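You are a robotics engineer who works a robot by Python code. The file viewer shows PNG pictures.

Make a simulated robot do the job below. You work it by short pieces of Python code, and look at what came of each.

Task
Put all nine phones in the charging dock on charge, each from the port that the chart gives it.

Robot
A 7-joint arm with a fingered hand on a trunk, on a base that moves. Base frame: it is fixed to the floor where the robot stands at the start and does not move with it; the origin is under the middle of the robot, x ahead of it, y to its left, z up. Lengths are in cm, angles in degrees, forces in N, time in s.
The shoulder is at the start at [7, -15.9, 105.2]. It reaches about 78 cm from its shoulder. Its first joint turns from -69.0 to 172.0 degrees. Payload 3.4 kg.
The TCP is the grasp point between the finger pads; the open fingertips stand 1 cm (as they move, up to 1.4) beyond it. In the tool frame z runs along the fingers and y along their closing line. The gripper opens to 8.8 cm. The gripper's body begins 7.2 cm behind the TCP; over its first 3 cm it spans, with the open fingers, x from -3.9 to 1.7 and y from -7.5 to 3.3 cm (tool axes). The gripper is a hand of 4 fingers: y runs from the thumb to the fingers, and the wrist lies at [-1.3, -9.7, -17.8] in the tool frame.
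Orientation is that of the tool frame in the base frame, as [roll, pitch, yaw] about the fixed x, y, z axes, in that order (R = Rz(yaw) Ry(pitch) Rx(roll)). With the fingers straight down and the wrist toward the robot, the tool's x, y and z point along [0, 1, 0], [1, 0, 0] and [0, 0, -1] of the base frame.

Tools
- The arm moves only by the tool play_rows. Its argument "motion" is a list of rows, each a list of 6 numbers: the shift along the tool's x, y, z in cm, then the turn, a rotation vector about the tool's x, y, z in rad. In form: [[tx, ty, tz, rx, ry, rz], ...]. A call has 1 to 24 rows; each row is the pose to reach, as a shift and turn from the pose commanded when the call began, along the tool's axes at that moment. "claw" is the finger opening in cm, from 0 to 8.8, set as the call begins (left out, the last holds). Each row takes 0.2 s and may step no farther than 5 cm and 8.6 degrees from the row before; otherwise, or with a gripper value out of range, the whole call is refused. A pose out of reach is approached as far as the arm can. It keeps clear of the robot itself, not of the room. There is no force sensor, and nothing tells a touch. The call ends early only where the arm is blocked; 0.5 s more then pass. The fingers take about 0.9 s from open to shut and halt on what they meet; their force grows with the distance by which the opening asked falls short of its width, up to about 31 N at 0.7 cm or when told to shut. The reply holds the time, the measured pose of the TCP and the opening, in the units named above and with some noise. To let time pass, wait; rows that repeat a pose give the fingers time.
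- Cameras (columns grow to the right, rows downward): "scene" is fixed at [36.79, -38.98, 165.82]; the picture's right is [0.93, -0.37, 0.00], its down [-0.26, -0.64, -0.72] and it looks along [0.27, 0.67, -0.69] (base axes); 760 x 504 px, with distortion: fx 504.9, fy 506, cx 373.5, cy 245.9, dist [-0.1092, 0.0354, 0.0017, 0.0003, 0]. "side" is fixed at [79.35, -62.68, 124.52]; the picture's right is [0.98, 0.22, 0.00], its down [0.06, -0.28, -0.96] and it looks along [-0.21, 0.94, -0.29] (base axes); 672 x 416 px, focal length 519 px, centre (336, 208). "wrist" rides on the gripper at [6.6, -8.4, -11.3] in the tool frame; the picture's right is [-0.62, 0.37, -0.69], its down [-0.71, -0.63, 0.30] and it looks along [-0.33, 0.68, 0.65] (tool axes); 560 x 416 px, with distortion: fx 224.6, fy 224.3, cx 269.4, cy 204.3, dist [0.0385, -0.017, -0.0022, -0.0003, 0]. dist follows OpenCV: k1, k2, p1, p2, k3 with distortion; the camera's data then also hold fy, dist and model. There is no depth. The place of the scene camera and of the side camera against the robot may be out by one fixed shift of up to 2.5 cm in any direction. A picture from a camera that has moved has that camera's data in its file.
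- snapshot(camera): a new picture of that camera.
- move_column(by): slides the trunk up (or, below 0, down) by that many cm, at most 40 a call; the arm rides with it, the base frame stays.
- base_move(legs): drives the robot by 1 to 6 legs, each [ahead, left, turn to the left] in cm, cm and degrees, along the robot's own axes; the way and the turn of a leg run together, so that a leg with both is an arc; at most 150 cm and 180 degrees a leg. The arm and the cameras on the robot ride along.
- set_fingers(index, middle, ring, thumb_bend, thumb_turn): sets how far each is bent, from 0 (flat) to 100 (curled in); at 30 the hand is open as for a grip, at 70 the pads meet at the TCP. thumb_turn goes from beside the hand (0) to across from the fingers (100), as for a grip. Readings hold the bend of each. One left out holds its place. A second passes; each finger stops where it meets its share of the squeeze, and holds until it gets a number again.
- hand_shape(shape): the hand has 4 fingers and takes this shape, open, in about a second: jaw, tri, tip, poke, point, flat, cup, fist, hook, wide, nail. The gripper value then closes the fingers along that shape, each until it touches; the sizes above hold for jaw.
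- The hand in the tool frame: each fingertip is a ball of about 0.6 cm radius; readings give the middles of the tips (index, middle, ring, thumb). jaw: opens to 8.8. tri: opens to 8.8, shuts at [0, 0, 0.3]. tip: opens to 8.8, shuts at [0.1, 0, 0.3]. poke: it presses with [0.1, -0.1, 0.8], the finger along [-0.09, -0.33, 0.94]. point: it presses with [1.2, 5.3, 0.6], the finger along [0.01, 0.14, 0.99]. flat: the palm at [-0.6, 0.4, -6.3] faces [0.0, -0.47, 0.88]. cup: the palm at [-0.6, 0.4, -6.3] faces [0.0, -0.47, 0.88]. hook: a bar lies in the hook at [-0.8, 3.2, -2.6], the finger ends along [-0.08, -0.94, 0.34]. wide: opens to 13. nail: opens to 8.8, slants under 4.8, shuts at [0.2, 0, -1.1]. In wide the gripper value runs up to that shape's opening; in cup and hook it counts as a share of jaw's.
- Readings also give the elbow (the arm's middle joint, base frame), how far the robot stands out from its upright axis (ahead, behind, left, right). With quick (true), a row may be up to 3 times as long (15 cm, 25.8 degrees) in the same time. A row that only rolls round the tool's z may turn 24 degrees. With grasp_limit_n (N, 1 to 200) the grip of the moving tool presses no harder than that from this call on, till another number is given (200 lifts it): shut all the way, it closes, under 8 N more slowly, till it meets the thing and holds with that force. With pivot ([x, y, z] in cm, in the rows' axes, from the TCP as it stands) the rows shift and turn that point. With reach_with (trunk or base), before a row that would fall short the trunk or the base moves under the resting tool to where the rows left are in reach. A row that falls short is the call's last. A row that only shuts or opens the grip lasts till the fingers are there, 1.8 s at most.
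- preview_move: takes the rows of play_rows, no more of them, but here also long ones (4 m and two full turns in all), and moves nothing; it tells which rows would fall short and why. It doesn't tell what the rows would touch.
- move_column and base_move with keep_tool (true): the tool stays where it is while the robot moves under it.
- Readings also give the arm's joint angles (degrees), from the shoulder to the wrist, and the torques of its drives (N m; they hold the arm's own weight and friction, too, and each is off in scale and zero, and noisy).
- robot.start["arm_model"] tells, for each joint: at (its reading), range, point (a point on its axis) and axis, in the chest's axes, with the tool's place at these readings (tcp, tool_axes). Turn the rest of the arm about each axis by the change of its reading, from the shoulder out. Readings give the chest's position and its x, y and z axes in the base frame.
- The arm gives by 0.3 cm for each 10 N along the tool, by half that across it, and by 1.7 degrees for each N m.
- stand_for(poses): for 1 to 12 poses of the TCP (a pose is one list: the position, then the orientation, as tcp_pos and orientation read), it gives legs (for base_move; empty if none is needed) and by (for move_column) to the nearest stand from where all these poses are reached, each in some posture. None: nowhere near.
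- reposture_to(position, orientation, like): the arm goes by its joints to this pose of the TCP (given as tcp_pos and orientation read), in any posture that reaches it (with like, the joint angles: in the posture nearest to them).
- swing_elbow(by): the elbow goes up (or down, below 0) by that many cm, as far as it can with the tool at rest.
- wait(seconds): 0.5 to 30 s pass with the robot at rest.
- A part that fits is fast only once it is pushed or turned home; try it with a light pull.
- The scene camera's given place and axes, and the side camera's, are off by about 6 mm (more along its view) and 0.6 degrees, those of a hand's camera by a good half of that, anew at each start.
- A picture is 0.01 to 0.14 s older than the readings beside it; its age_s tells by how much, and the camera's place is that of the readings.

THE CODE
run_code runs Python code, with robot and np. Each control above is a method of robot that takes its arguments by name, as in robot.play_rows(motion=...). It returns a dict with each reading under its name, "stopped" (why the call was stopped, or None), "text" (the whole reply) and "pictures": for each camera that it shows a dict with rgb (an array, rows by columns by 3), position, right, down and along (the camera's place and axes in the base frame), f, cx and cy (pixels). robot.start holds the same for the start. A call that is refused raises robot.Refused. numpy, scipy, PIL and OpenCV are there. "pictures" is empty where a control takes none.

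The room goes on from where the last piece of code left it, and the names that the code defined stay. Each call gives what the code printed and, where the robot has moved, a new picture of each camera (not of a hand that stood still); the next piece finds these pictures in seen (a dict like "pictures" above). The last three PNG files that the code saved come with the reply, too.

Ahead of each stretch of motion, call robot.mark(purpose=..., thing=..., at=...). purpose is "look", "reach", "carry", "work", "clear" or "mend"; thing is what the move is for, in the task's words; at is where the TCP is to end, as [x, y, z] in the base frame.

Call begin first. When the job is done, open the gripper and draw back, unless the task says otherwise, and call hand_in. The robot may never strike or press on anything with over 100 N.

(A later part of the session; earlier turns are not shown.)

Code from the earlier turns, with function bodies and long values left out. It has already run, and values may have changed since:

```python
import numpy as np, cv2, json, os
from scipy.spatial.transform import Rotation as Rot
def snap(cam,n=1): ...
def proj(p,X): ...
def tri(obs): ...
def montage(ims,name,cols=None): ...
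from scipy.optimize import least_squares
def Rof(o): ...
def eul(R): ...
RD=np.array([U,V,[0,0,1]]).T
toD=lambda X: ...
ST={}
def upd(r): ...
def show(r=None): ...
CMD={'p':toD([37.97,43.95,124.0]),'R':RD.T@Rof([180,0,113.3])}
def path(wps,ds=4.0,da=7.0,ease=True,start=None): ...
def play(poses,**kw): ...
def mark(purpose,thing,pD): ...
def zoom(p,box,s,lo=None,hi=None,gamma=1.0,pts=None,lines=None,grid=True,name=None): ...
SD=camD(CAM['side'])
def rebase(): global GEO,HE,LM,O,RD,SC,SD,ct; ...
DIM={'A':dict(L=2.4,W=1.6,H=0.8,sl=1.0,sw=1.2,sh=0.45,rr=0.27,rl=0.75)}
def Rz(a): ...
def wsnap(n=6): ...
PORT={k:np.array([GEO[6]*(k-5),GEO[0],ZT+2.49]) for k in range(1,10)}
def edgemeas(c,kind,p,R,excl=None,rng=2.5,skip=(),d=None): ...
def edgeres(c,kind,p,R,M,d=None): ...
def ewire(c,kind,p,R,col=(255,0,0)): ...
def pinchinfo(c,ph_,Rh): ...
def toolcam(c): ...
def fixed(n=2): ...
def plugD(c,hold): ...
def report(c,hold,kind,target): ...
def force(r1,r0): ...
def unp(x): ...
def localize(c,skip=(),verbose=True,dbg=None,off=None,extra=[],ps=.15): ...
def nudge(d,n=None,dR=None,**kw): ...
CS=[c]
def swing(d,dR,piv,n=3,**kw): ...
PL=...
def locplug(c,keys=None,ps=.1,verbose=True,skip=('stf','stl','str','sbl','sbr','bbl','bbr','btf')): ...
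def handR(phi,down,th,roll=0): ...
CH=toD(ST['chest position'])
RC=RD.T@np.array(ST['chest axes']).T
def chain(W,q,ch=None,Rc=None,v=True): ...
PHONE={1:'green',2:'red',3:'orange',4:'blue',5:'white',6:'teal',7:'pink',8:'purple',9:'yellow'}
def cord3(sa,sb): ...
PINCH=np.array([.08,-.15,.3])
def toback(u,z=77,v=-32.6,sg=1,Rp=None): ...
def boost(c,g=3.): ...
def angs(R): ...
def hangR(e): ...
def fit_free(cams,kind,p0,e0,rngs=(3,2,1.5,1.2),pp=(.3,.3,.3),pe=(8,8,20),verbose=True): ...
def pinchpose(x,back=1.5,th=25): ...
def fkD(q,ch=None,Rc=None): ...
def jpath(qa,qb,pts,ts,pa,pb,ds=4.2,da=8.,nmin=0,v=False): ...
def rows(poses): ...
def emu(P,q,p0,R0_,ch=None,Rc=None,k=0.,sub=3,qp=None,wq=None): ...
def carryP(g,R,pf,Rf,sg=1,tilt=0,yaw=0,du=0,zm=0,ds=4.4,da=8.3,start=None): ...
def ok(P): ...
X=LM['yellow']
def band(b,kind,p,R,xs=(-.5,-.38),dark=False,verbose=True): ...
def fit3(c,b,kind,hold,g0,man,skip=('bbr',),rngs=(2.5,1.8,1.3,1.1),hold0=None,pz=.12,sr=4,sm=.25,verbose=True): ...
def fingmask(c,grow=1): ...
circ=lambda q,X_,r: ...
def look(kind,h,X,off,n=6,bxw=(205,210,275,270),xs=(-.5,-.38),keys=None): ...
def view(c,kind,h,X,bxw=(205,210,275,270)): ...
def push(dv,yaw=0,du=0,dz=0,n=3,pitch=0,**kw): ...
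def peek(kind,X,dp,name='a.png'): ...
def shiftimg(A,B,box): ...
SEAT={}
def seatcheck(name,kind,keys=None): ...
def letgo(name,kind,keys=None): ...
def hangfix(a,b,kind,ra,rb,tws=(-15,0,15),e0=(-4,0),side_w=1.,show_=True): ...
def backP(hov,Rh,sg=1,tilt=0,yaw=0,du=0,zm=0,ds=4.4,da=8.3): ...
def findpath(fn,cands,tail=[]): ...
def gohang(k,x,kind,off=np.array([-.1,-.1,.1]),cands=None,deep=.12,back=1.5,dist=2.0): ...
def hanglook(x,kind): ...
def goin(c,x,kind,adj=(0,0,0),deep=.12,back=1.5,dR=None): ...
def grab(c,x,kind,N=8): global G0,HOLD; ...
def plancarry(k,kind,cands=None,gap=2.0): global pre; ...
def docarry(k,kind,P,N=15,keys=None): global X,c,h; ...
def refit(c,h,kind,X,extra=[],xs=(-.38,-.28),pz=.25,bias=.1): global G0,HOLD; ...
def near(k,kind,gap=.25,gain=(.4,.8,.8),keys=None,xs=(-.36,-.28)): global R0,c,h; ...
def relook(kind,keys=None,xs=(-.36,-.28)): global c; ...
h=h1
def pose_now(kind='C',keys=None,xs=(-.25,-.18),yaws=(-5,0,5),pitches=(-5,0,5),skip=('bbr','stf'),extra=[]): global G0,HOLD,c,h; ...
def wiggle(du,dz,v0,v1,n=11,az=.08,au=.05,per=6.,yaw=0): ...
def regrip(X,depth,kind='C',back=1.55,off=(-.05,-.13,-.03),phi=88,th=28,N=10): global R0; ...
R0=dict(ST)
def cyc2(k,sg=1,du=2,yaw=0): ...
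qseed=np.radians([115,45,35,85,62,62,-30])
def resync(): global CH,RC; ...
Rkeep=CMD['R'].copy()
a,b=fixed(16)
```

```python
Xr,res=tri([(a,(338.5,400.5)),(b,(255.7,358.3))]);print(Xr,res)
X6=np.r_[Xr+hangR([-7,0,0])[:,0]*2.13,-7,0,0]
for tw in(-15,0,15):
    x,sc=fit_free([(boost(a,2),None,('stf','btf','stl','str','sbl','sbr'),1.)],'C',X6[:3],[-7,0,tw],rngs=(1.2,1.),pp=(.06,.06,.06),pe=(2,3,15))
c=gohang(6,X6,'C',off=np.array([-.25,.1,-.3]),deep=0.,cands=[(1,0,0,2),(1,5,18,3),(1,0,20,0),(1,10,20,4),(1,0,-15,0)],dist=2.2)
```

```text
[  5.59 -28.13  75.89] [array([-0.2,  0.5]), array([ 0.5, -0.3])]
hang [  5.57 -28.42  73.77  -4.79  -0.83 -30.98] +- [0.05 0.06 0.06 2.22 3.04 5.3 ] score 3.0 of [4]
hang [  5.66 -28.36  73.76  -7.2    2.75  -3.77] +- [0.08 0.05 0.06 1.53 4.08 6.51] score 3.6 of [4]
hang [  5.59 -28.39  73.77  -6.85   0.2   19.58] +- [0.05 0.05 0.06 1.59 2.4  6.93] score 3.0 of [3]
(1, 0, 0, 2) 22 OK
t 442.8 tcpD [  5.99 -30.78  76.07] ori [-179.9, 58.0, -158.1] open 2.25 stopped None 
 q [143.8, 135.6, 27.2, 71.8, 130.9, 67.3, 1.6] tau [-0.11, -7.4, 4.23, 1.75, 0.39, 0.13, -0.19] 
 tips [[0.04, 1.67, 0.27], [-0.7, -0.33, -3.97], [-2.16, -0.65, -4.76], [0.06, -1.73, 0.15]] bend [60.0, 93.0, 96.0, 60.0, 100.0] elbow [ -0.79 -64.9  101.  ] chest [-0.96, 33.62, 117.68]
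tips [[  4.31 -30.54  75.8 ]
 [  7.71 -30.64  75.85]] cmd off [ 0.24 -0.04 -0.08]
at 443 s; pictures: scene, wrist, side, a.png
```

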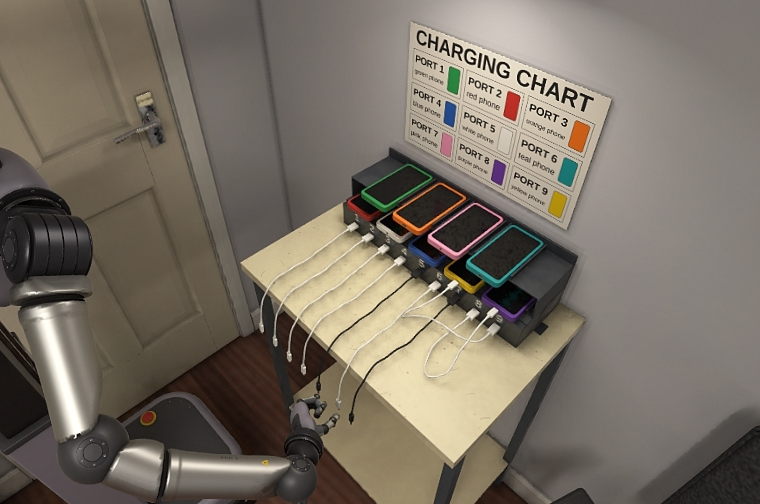

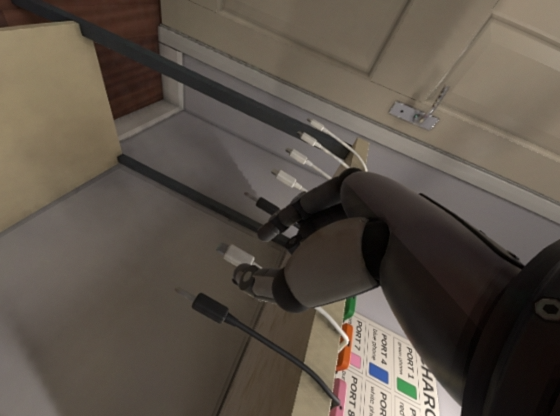

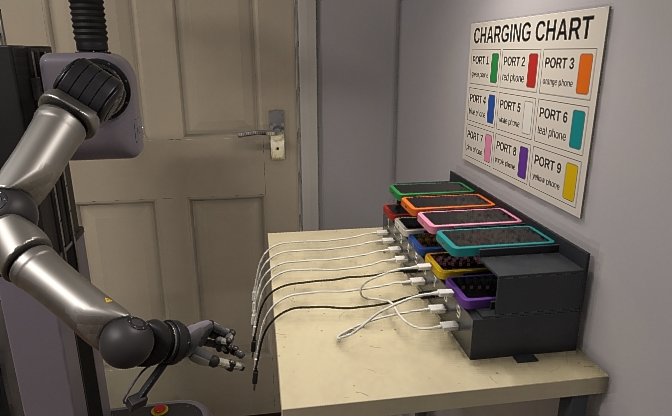

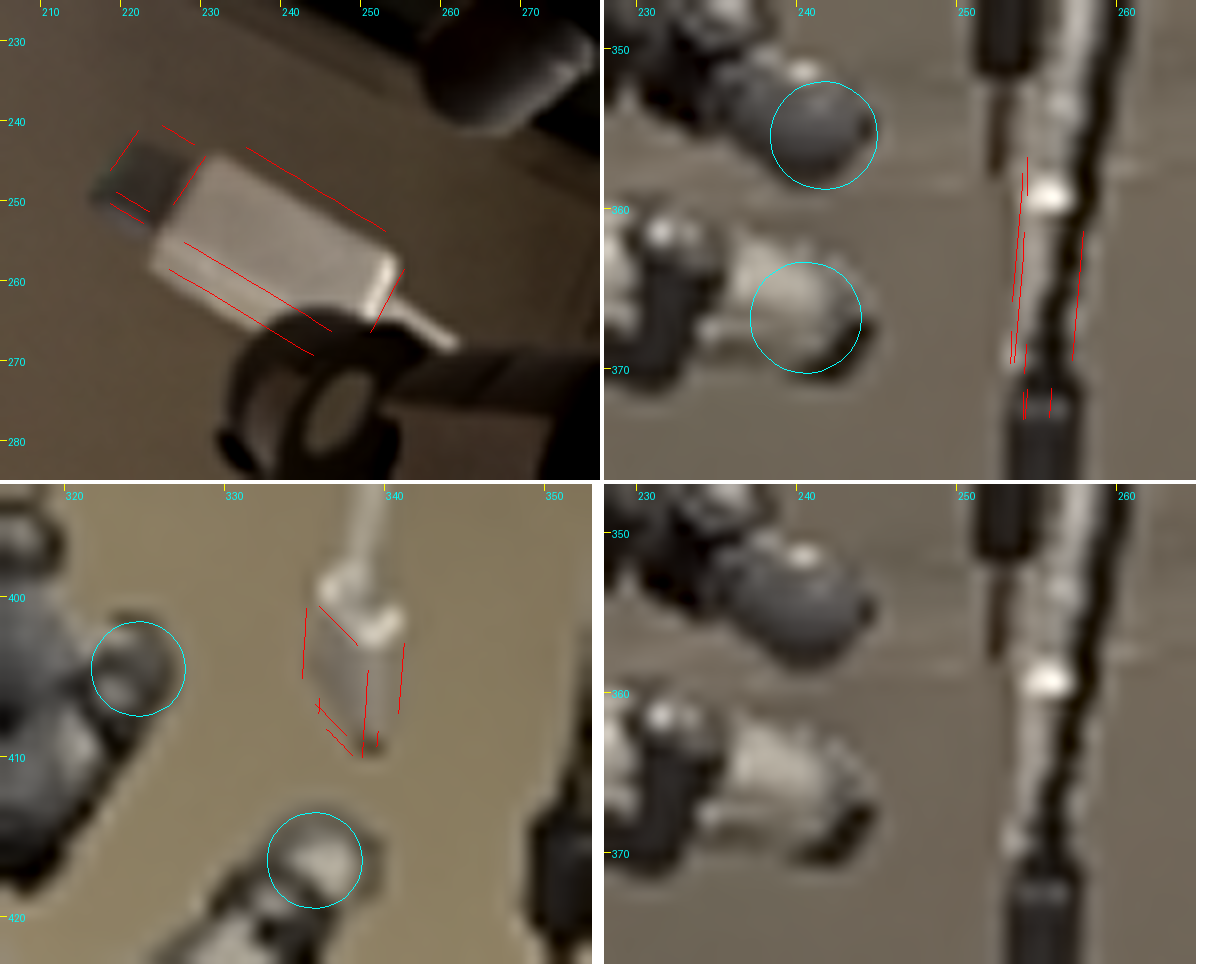

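```python
def hangwrist(c,x,kind,tws=(0,),pe=(3,4,4),skip=()):
    cb=boost(c);out=[]
    for tw in tws:
        x1,sc=fit_free([(cb,fingmask(c),skip,1.)],kind,x[:3],x[3:]+[0,0,tw],rngs=(4,3,2,1.5,1.2),pp=(.25,.05,.2),pe=pe);out.append((sc,x1,cb['M']))
    sc,x1,M=max(out,key=lambda o:o[0]);uv=proj(c,x1[:3]+[0,0,1])[0]
    zoom(c,(uv[0]-30,uv[1]-25,uv[0]+35,uv[1]+25),12,lo=25,hi=190,lines=ewire(c,kind,x1[:3],hangR(x1[3:])),pts=[m[2] for m in M],name='b.png');return x1
X6=hangwrist(c,X6,'C')
c=goin(c,X6,'C',deep=-.03)
```

```text
hang [  5.77 -28.37  73.77  -8.38  -4.86 -16.4 ] +- [0.03 0.05 0.02 2.16 1.86 1.55] score 11.5 of [13]
move [-0.34  2.42 -0.56]
tips [[  3.81 -27.89  75.24]
 [  7.21 -28.    75.3 ]] cmd off [ 0.09  0.18 -0.07]
at 445 s; pictures: scene, wrist, side, b.png, a.png
```

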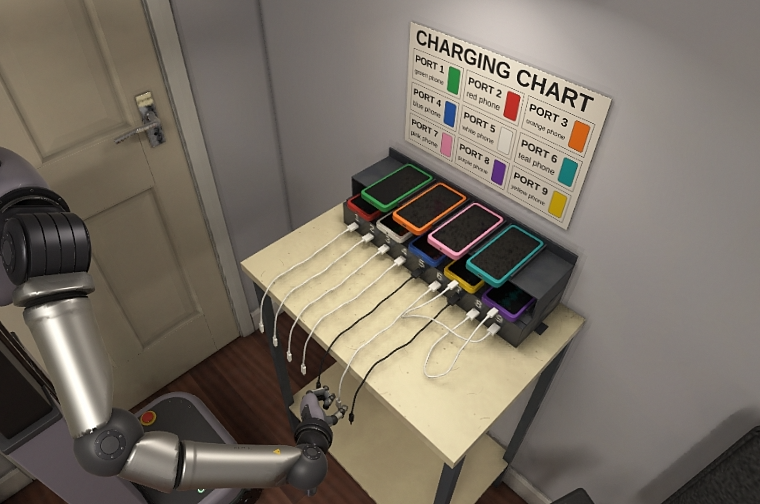

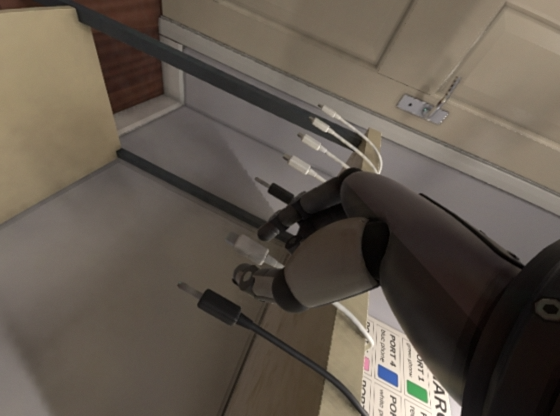

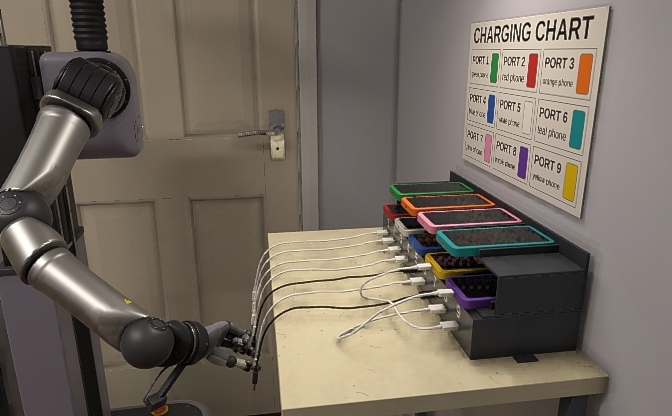

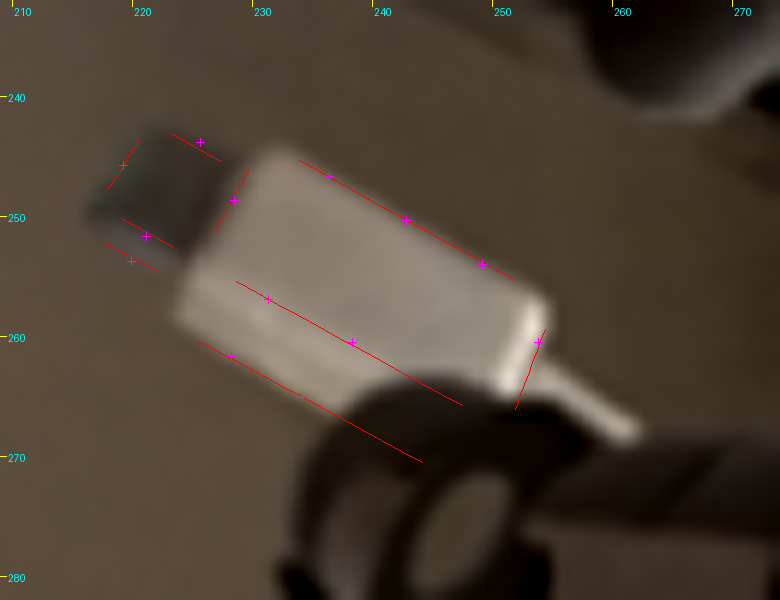

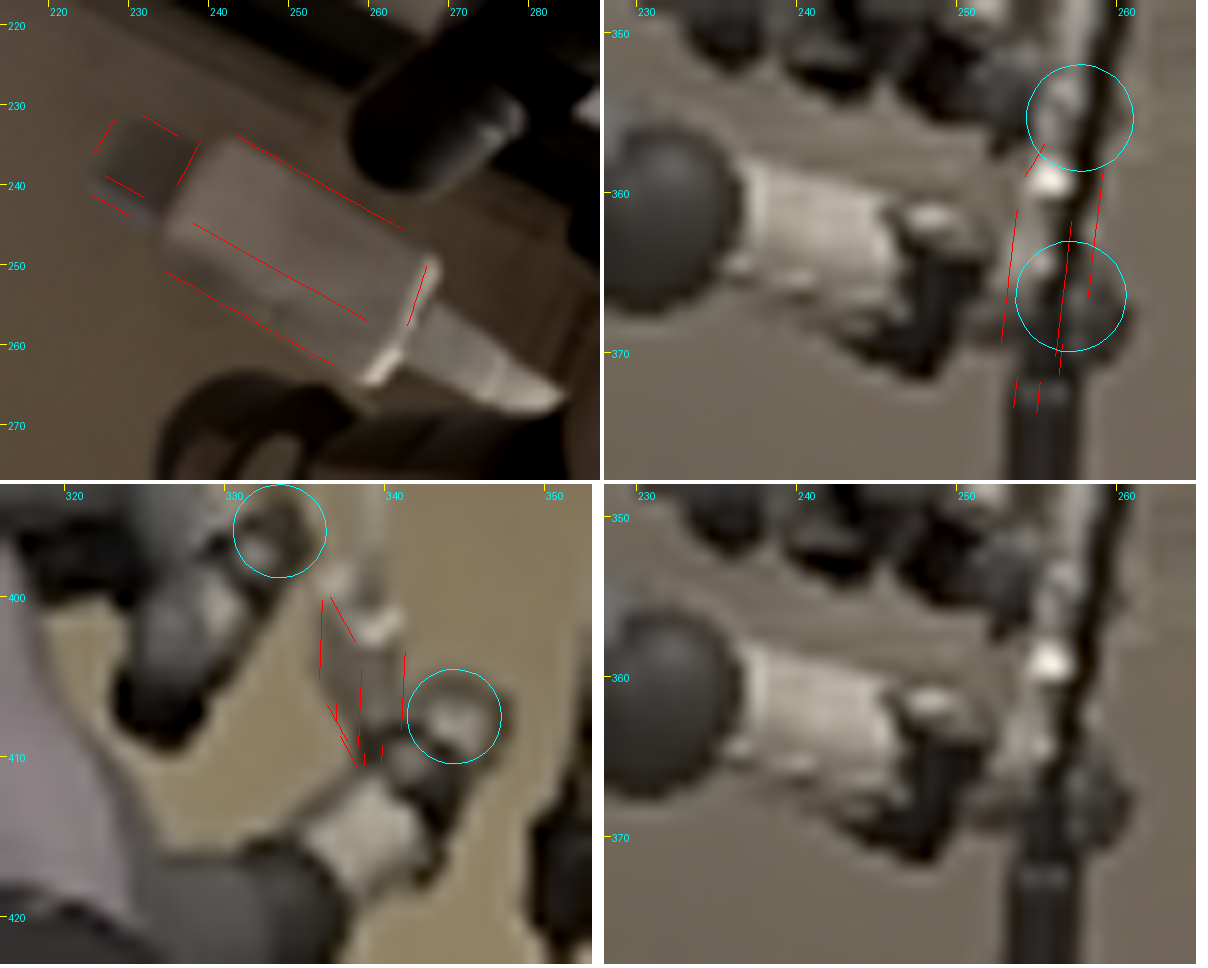

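```python
X6[3:]=[-7.5,-2.5,-7];piv=CMD['p']+CMD['R']@PINCH
swing([.15,-.25,.05],Rz(-6.5),piv,n=2)
c=grab(c,X6,'C',N=9)
P=plancarry(6,'C')
```

```text
t 446.8 tcpD [  5.52 -28.4   75.51] ori [-179.8, 58.1, -164.7] open 1.0 stopped None 
 q [145.5, 137.0, 24.7, 74.6, 130.9, 58.2, 4.8] tau [0.8, -7.84, 3.96, 1.77, 0.42, 0.19, -0.16] 
 tips [[0.08, 0.92, 0.27], [-0.74, -0.28, -4.21], [-2.1, -0.54, -5.05], [-0.03, -1.13, 0.23]] bend [67.0, 95.0, 98.0, 65.0, 100.0] elbow [ -1.34 -64.7  100.24] chest [-0.9, 33.66, 117.77]
tips [[  4.76 -28.04  75.25]
 [  6.8  -28.25  75.37]] cmd off [ 0.14  0.18 -0.08]
[[-1.54 -0.96 -0.01]
 [-1.56  1.09 -0.05]]
(1, 0, 0, 1) 24 OK
at 447 s; pictures: scene, wrist, side, a.png
```

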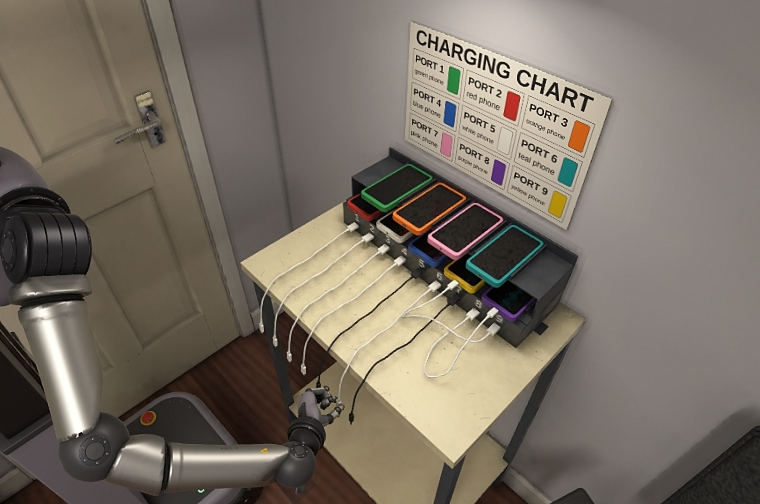

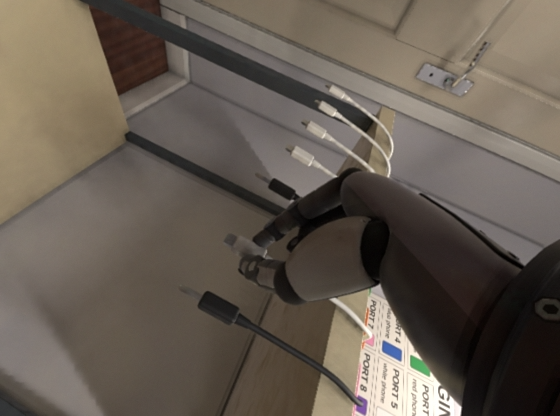

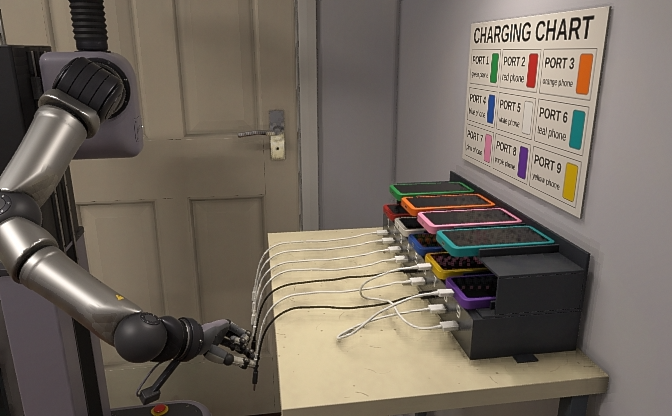

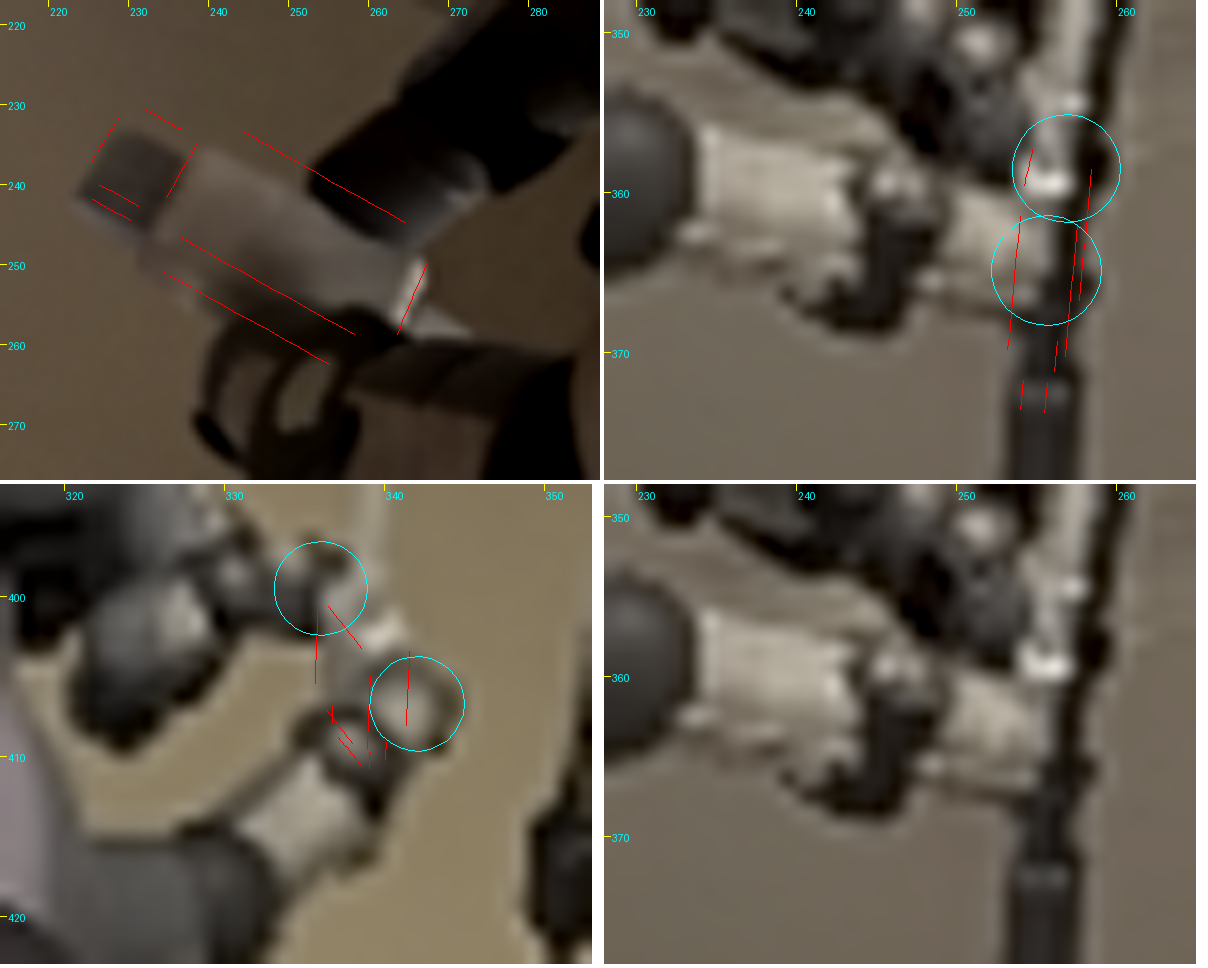

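```python
docarry(6,'C',P,N=10,keys=['yellow','purple'])
b=c['side'];uv=proj(b,plugD(c,h)[0])[0];zoom(b,(uv[0]-30,uv[1]-12,uv[0]+22,uv[1]+12),20,gamma=.75,name='b.png')
```

```text
t 452.9 tcpD [14.51 -4.32 98.17] ori [179.1, -24.6, 19.2] open 0.77 stopped None 
 q [105.2, 63.2, 57.7, 66.1, 58.6, 62.8, -61.2] tau [12.28, -2.27, 4.47, -1.73, -0.48, -0.02, -0.15] 
 tips [[0.08, 0.92, 0.27], [-0.68, -0.12, -5.02], [-2.1, -0.44, -5.54], [-0.01, -1.02, 0.24]] bend [67.0, 100.0, 100.0, 66.0, 100.0] elbow [  1.69 -41.08 120.39] chest [-0.93, 33.77, 117.87]
loc +- [0.02 0.02 0.02] pts 2/2 edges 26/27 | tcp [14.52 -4.44 98.09] off [0.07 0.08 0.06] [ 0.09 -0.12  0.04]
with plugs 14 shift [ 0.01  0.   -0.01] +- [0.02 0.01 0.02] off [0.07 0.09 0.05]
multi score 10.7 of 12 turn from hold [-7.19 -0.    0.64] tip [ 2.   -0.12  1.28]
tip-target [ 0.1  -2.09 -0.05] roll,pitch(down+),yaw [-7.3  -0.05  0.66]
at 453 s; pictures: scene, wrist, side, a.png, b.png
```

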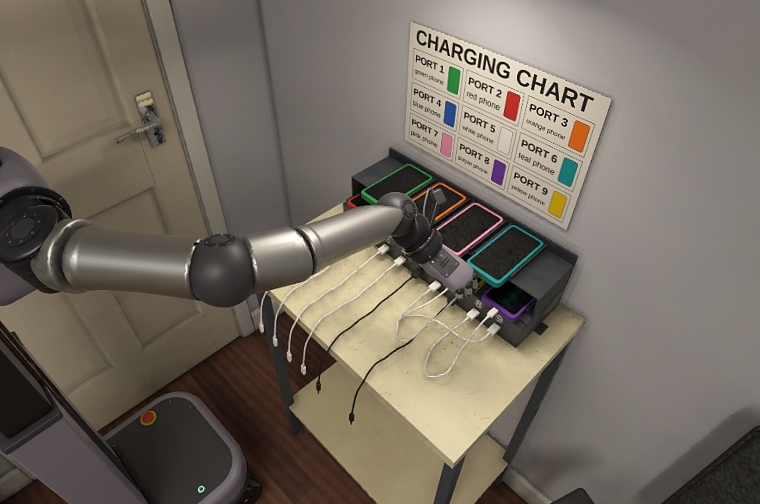

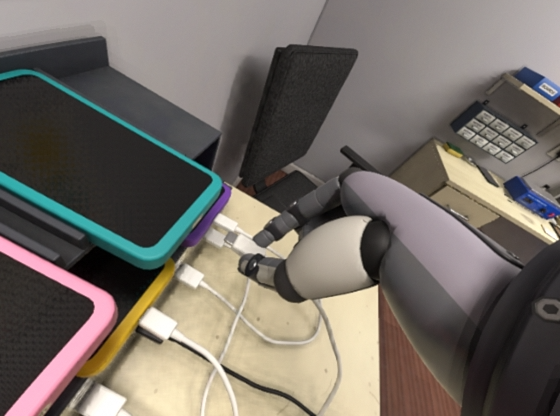

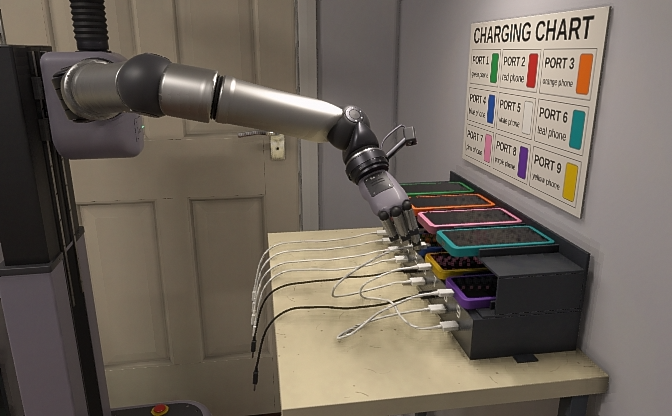

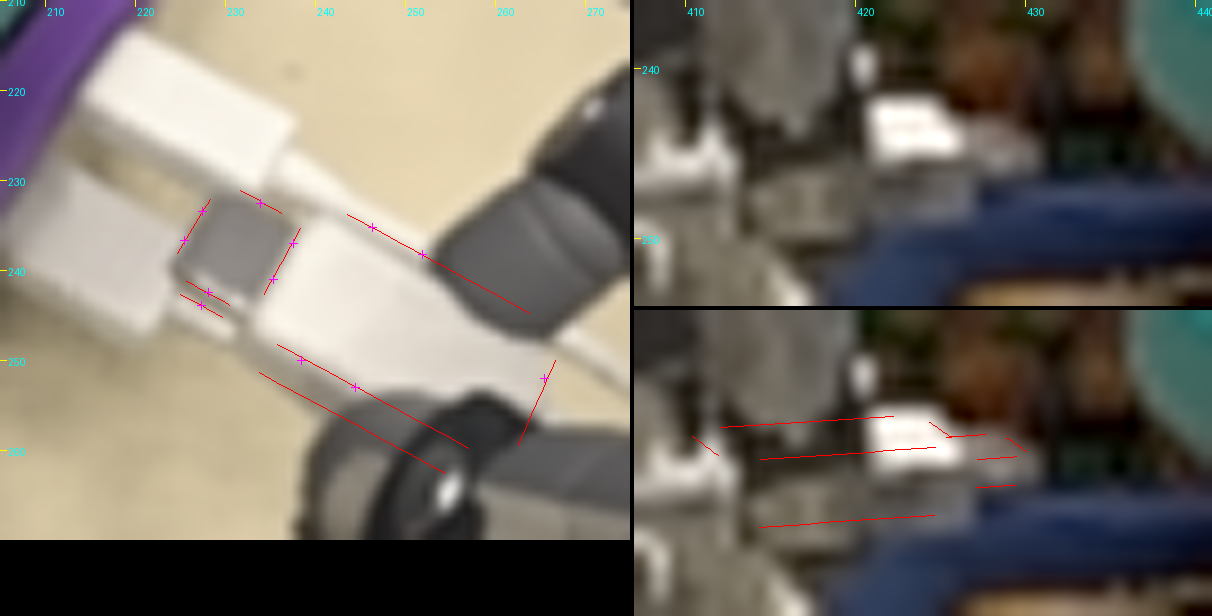

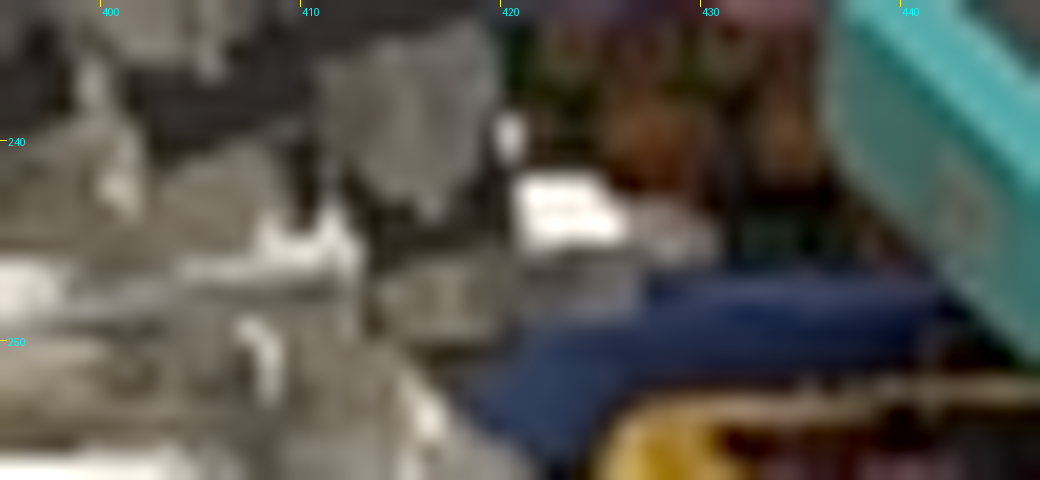

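```python
h=(h[0],h[1]@Rof([7,0,0]));b=c['side']
man=[(p_,col,row-.2) for p_,col,row in band(b,'C',*plugD(c,h),xs=(-.4,-.28))]+[(np.array([-2.1,0,.31]),411.6,244.4)]
h=fit3(c,b,'C',h,pinchinfo(c,*h),man,hold0=h,pz=.2,sr=1.5,skip=('bbr','btr'));HOLD=h;G0=pinchinfo(c,*h);report(c,h,'C',X)
def aim(k,kind,gap=.2,yaw=-3,gain=(.5,.8,1.),dz=-.01):
    global R0
    p,R=plugD(c,h);tip=p+R[:,0]*DIM[kind]['sl'];e=eul(Rz(-90)@R);e2=e*(1-np.array(gain))+[0,0,yaw*gain[2]]
    dR=Rz(90)@Rof(e2)@R.T;pt,Rt=c['tcp'];pn=X+[0,-gap,dz]+dR@(pt-tip);gg=(c['cmd'][0]+(pn-pt),dR@c['cmd'][1]);print('move',gg[0]-CMD['p'])
    mark('work','%s plug into the %s phone'%('USB-C' if kind=='C' else 'round',PHONE[k]),gg[0]+[0,gap+DIM[kind]['sl'],0])
    play(path([gg],ds=.6,da=3));R0=dict(ST)
def pose2(kind='C',keys=None,xs=(-.36,-.26),skip=('bbr',),extra=[],sr=1.5,pz=.08,rngs=(3,2,1.5,1.2)):
    """small changes from the known hold"""
    global c,h,HOLD,G0
    c=localize(wsnap(6),off=c['off'])
    if keys: c=locplug(c,keys=keys)
    b=dict(SD);s=snap('side',10);b['avg']=s['avg'];b['rgb']=s['rgb'];b.pop('_f32',None);c['side']=b;CS.append(c)
    print('same hold:',end=' ');report(c,h,kind,X)
    man=[(p_,col,row-.2) for p_,col,row in band(b,kind,*plugD(c,h),xs=xs)] if xs else []
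    def rel(h):
        tp=np.array(c['st']['fingertips'])[[0,3]];return (tp-h[0])@h[1]
    h=fit4(c,b,kind,h,man+extra,skip=skip,sr=sr,pz=pz,rngs=rngs);HOLD=h;G0=pinchinfo(c,*h);view(c,kind,h,X);return report(c,h,kind,X)
def fit4(c,b,kind,hold,man,skip=('bbr',),rngs=(3,2,1.5,1.2),pz=.08,sr=1.5,sp=2.5,sm=.25):
    """as fit3, but priors about the last hold (turning about the pinch), not the noisy fingertip readings"""
    q=toolcam(c);ex=fingmask(c);pc=np.array([-1.45,0,0.]);mid=hold[0]+hold[1]@pc
    def un(x):
        R=hold[1]@Rot.from_rotvec(np.radians(x[3:])).as_matrix();return mid-R@(pc-x[:3]),R
    def sres(x):
        p,R=plugD(c,un(x));r=[]
        for P_,col,row in man:
            uv=proj(b,np.array([p+R@P_,p+R@(P_+[.5,0,0])]));r.append((uv[0,1]+(col-uv[0,0])*(uv[1,1]-uv[0,1])/(uv[1,0]-uv[0,0])-row)/sm)
        return np.array(r)
    x=np.zeros(6)
    for rg in rngs:
        M=edgemeas(q,kind,*un(x),ex,rg,skip);xa=x.copy()
        f=lambda x:np.r_[edgeres(q,kind,*un(x),M),sres(x),x[0]/.2,x[1]/.1,x[2]/pz,x[3]/sr,x[4]/sp,x[5]/6]
        s=least_squares(lambda d:f(xa+d),np.zeros(6),loss='soft_l1',x_scale=[.1,.1,.1,3,3,3],diff_step=None,jac='3-point');x=xa+s.x
    h=un(x);c['M']=M;print('d',x,'side',sres(x)*sm,[(m[0],round(float(e*m[4]),1)) for m,e in zip(M,edgeres(q,kind,*h,M))]);return h
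aim(6,'C');pose2(keys=['yellow','purple'])
```

```text
band x -0.4 col 422.7 centre off 0.30 width 3.30 hi 237
band x -0.28 col 423.5 centre off 0.35 width 3.20 hi 233
d [-0.   -0.05  0.08 -1.68 -2.46 -1.12] +- [0.01 0.03 0.02 1.76 1.26 1.08] side [ 0.03 -0.04  0.05] [('btl', -0.1), ('btl', 0.4), ('bbl', 0.0), ('stl', 0.1), ('sbl', -0.1), ('str', -0.1), ('btf', -0.1), ('btf', 0.1), ('btb', -0.2), ('stf', 0.0)]
tip-target [ 0.1  -2.09 -0.03] roll,pitch(down+),yaw [-1.96 -2.53 -0.41]
move [-0.2   1.9   0.11]
loc +- [0.01 0.01 0.02] pts 3/3 edges 27/28 | tcp [14.3  -2.57 98.05] off [ 0.05  0.05 -0.09] [ 0.28 -0.03  0.1 ]
with plugs 14 shift [ 0.   -0.   -0.01] +- [0.01 0.01 0.02] off [ 0.06  0.05 -0.1 ]
same hold: tip-target [-0.02 -0.23 -0.15] roll,pitch(down+),yaw [-0.88 -0.72 -2.92]
band x -0.36 col 434.8 centre off 0.40 width 3.50 hi 221
band x -0.26 col 435.5 centre off 0.50 width 3.10 hi 225
d [-0.01  0.03 -0.04  0.8   0.04 -1.57] side [ 0.05 -0.04] [('btl', -0.5), ('btl', 0.1), ('bbl', -0.5), ('stl', 0.1), ('sbl', -0.2), ('btr', 0.2), ('btr', 0.4), ('str', -0.0), ('btf', -0.1), ('btf', 0.1), ('btb', 0.1), ('stf', -0.0)]
tip-target [ 0.   -0.24 -0.19] roll,pitch(down+),yaw [-0.06 -0.7  -4.5 ]
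at 454 s; pictures: scene, wrist, side, a.png
```

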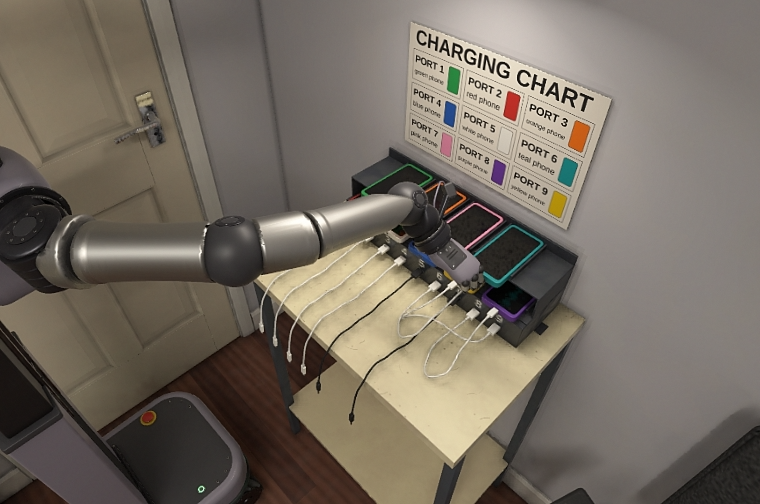

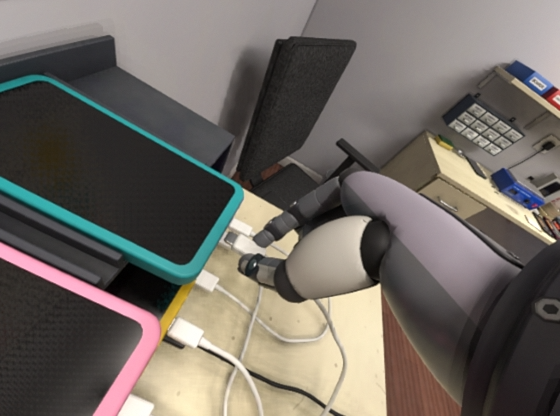

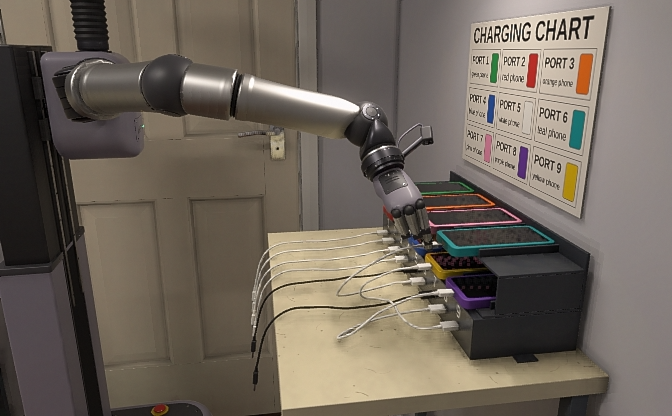

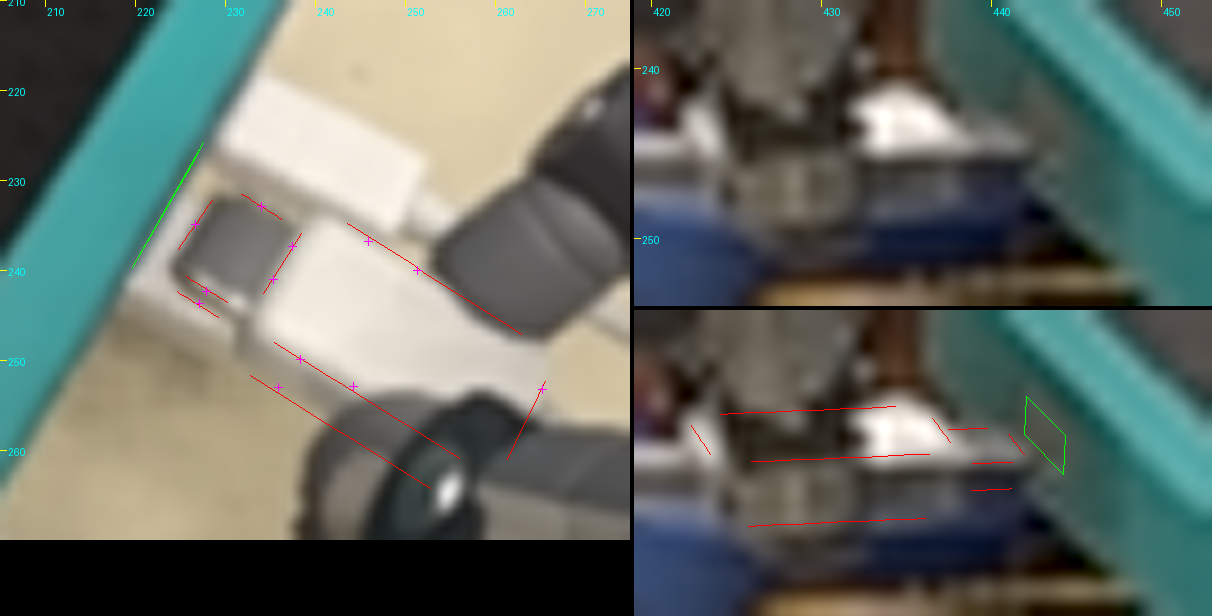

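```python
nudge([0,.14,.18],n=2);R0=dict(ST);pose2(keys=['yellow','purple'])
```

```text
loc +- [0.01 0.02 0.02] pts 1/2 edges 28/28 | tcp [14.28 -2.4  98.17] off [ 0.03  0.09 -0.14] [ 0.25 -0.14  0.01]
with plugs 14 shift [ 0.01 -0.   -0.01] +- [0.01 0.02 0.02] off [ 0.03  0.09 -0.16]
same hold: tip-target [-0.02 -0.06 -0.06] roll,pitch(down+),yaw [-0.16 -0.68 -4.58]
band x -0.36 col 435.9 centre off 0.20 width 3.30 hi 238
band x -0.26 col 436.6 centre off 0.25 width 3.20 hi 237
d [-0.03 -0.04  0.01 -1.57  0.23 -0.04] side [ 0.02 -0.02] [('btl', -0.0), ('btl', 0.3), ('bbl', -0.3), ('stl', 0.1), ('sbl', -0.1), ('btr', -0.4), ('btr', 0.9), ('str', -0.1), ('btf', -0.1), ('btf', 0.0), ('btb', 0.0), ('stf', 0.1)]
tip-target [ 0.02 -0.09 -0.06] roll,pitch(down+),yaw [-1.73 -0.45 -4.62]
at 455 s; pictures: scene, wrist, side, a.png
```

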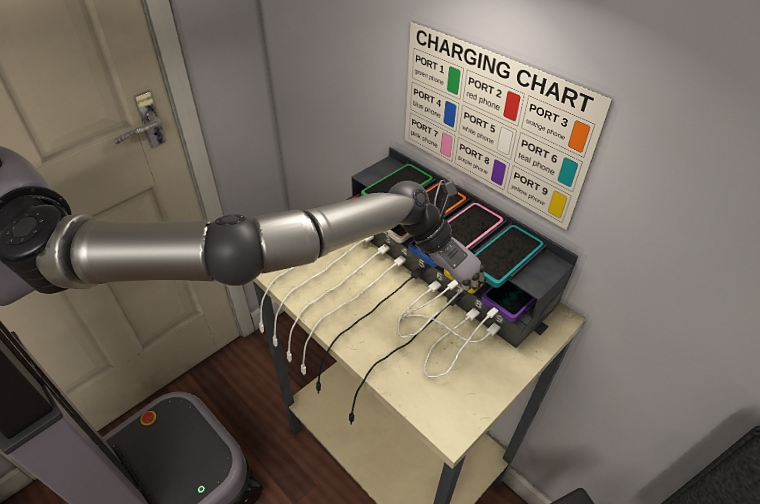

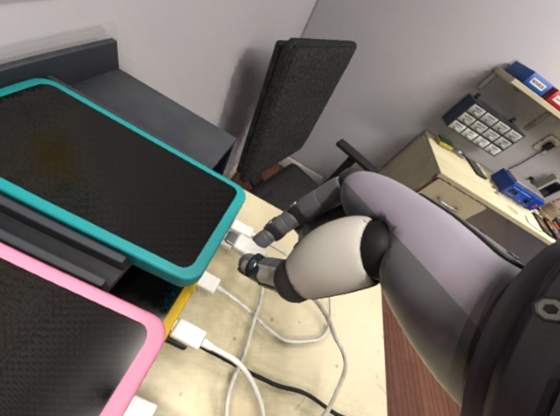

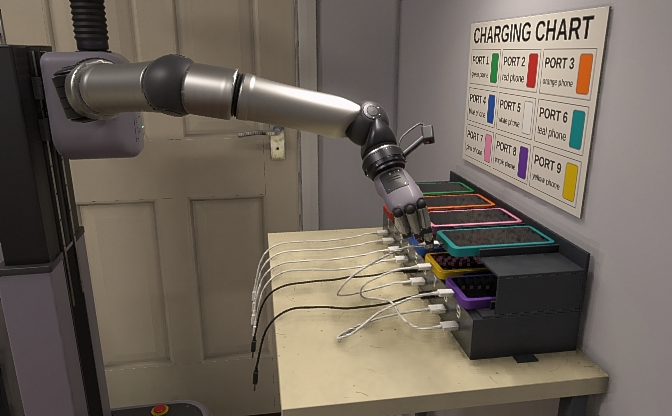

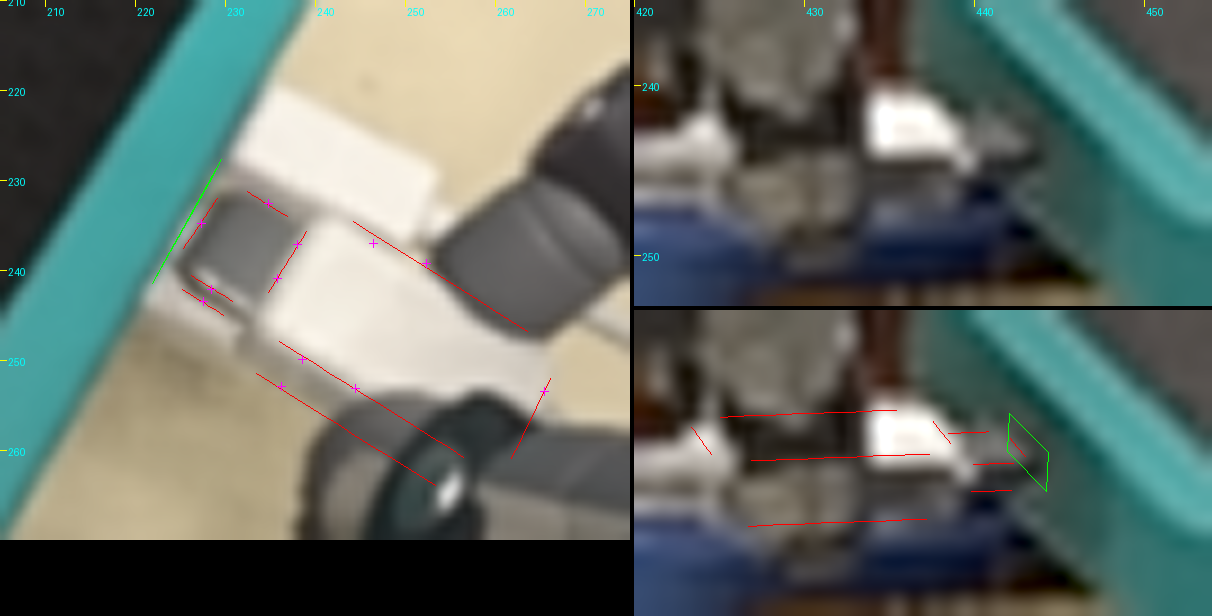

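```python
p0=CMD['p'].copy();R_=CMD['R'].copy()
play([(p0+[0,.06,.055],R_),(p0+[0,.25,.055],R_),(p0+[-.02,.45,.05],R_),(p0+[-.06,.62,.05],R_)]);print('F',force(ST,R0),'adv',ST['p']-R0['p'],ST['fingertips'])
pose2(keys=['yellow','purple'],skip=('bbr','stf','btr'),rngs=(4,3,2,1.3))
```

```text
F [-0.2   3.32 -0.06] adv [0.04 0.35 0.09] [[0.08, 0.92, 0.27], [-0.68, -0.12, -5.02], [-2.1, -0.44, -5.54], [-0.04, -1.02, 0.22]]
loc +- [0.02 0.02 0.03] pts 2/2 edges 26/26 | tcp [14.3  -2.12 98.28] off [ 0.11 -0.25 -0.08] [ 0.19 -0.07 -0.02]
with plugs 13 shift [-0.   -0.01 -0.01] +- [0.01 0.03 0.02] off [ 0.1  -0.25 -0.1 ]
same hold: tip-target [0.03 0.19 0.05] roll,pitch(down+),yaw [-1.67 -0.48 -4.7 ]
band x -0.36 col 437.7 centre off 0.35 width 3.00 hi 233
band x -0.26 col 438.4 centre off 0.55 width 2.60 hi 233
d [-0.13  0.02 -0.04 -1.26  0.52  0.84] side [ 0.07 -0.13] [('btl', 0.2), ('bbl', -0.5), ('stl', 0.1), ('sbl', -0.1), ('str', -0.0), ('btf', -0.1), ('btf', 0.1), ('btb', 0.1)]
tip-target [-0.02  0.07 -0.01] roll,pitch(down+),yaw [-2.93  0.08 -3.89]
at 456 s; pictures: scene, wrist, side, a.png
```

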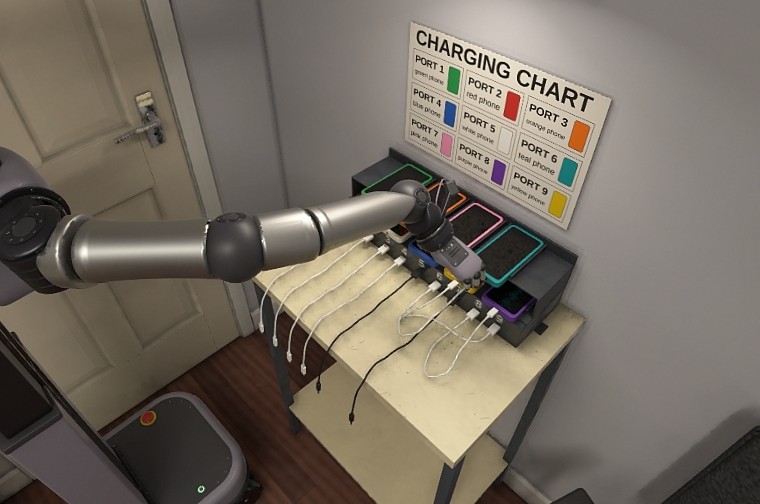

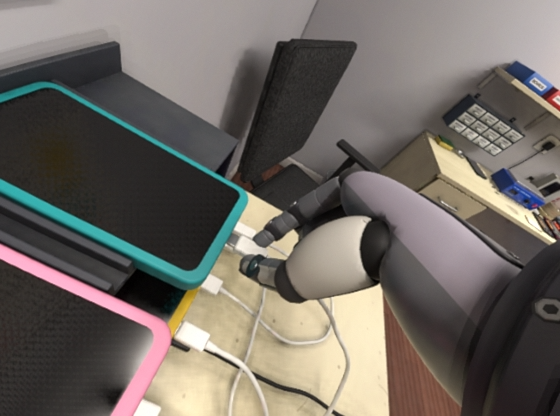

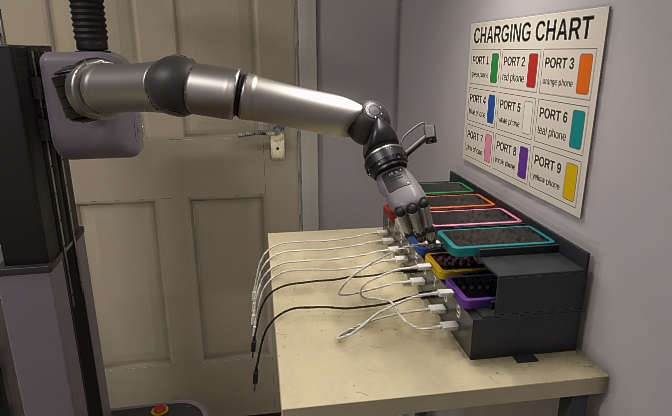

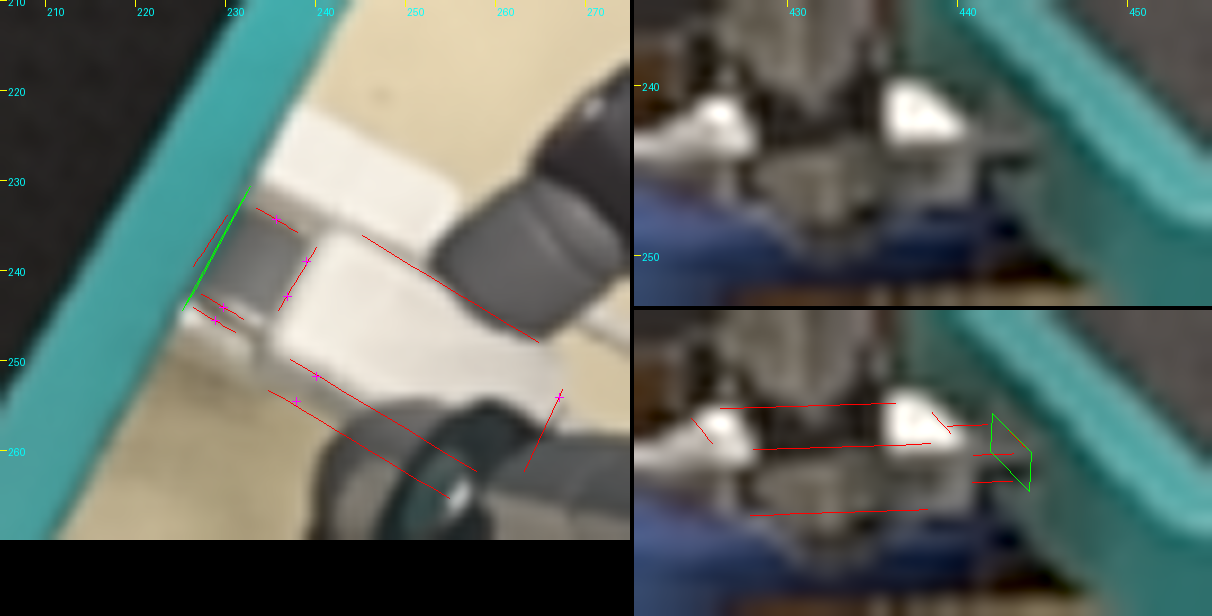

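```python
push(.42,yaw=-1,du=-.07,dz=-.02,n=3,claw=0,grasp_limit_n=12.5)
pose2(keys=['yellow','purple'],skip=('bbr','stf','btr'),rngs=(4,3,2,1.3),xs=(-.3,-.22))
```

```text
F [-0.24  5.6   0.09] adv [ 0.11  0.68 -0.1 ] open 0.79 tips [0.08, 0.92, 0.27] [-0.23, -0.89, 0.22]
loc +- [0.02 0.02 0.03] pts 1/2 edges 25/25 | tcp [14.35 -1.89 98.18] off [ 0.23 -0.44 -0.17] [ 0.06 -0.03 -0.09]
with plugs 12 shift [ 0.   -0.03 -0.01] +- [0.02 0.03 0.02] off [ 0.23 -0.44 -0.19]
same hold: tip-target [ 0.07  0.29 -0.12] roll,pitch(down+),yaw [-2.88  0.16 -4.92]
band x -0.3 col 438.8 centre off -0.05 width 3.20 hi 228
band x -0.22 col 439.3 centre off 0.10 width 2.90 hi 215
d [-0.12 -0.06  0.01 -0.18 -0.51  2.96] side [ 0.09 -0.07] [('btl', 0.1), ('bbl', -0.6), ('stl', -0.0), ('sbl', -0.1), ('str', 0.2), ('btf', -0.2), ('btf', 0.2), ('btb', -0.0)]
tip-target [ 0.01  0.17 -0.1 ] roll,pitch(down+),yaw [-3.06 -0.2  -1.94]
at 457 s; pictures: scene, wrist, side, a.png
```

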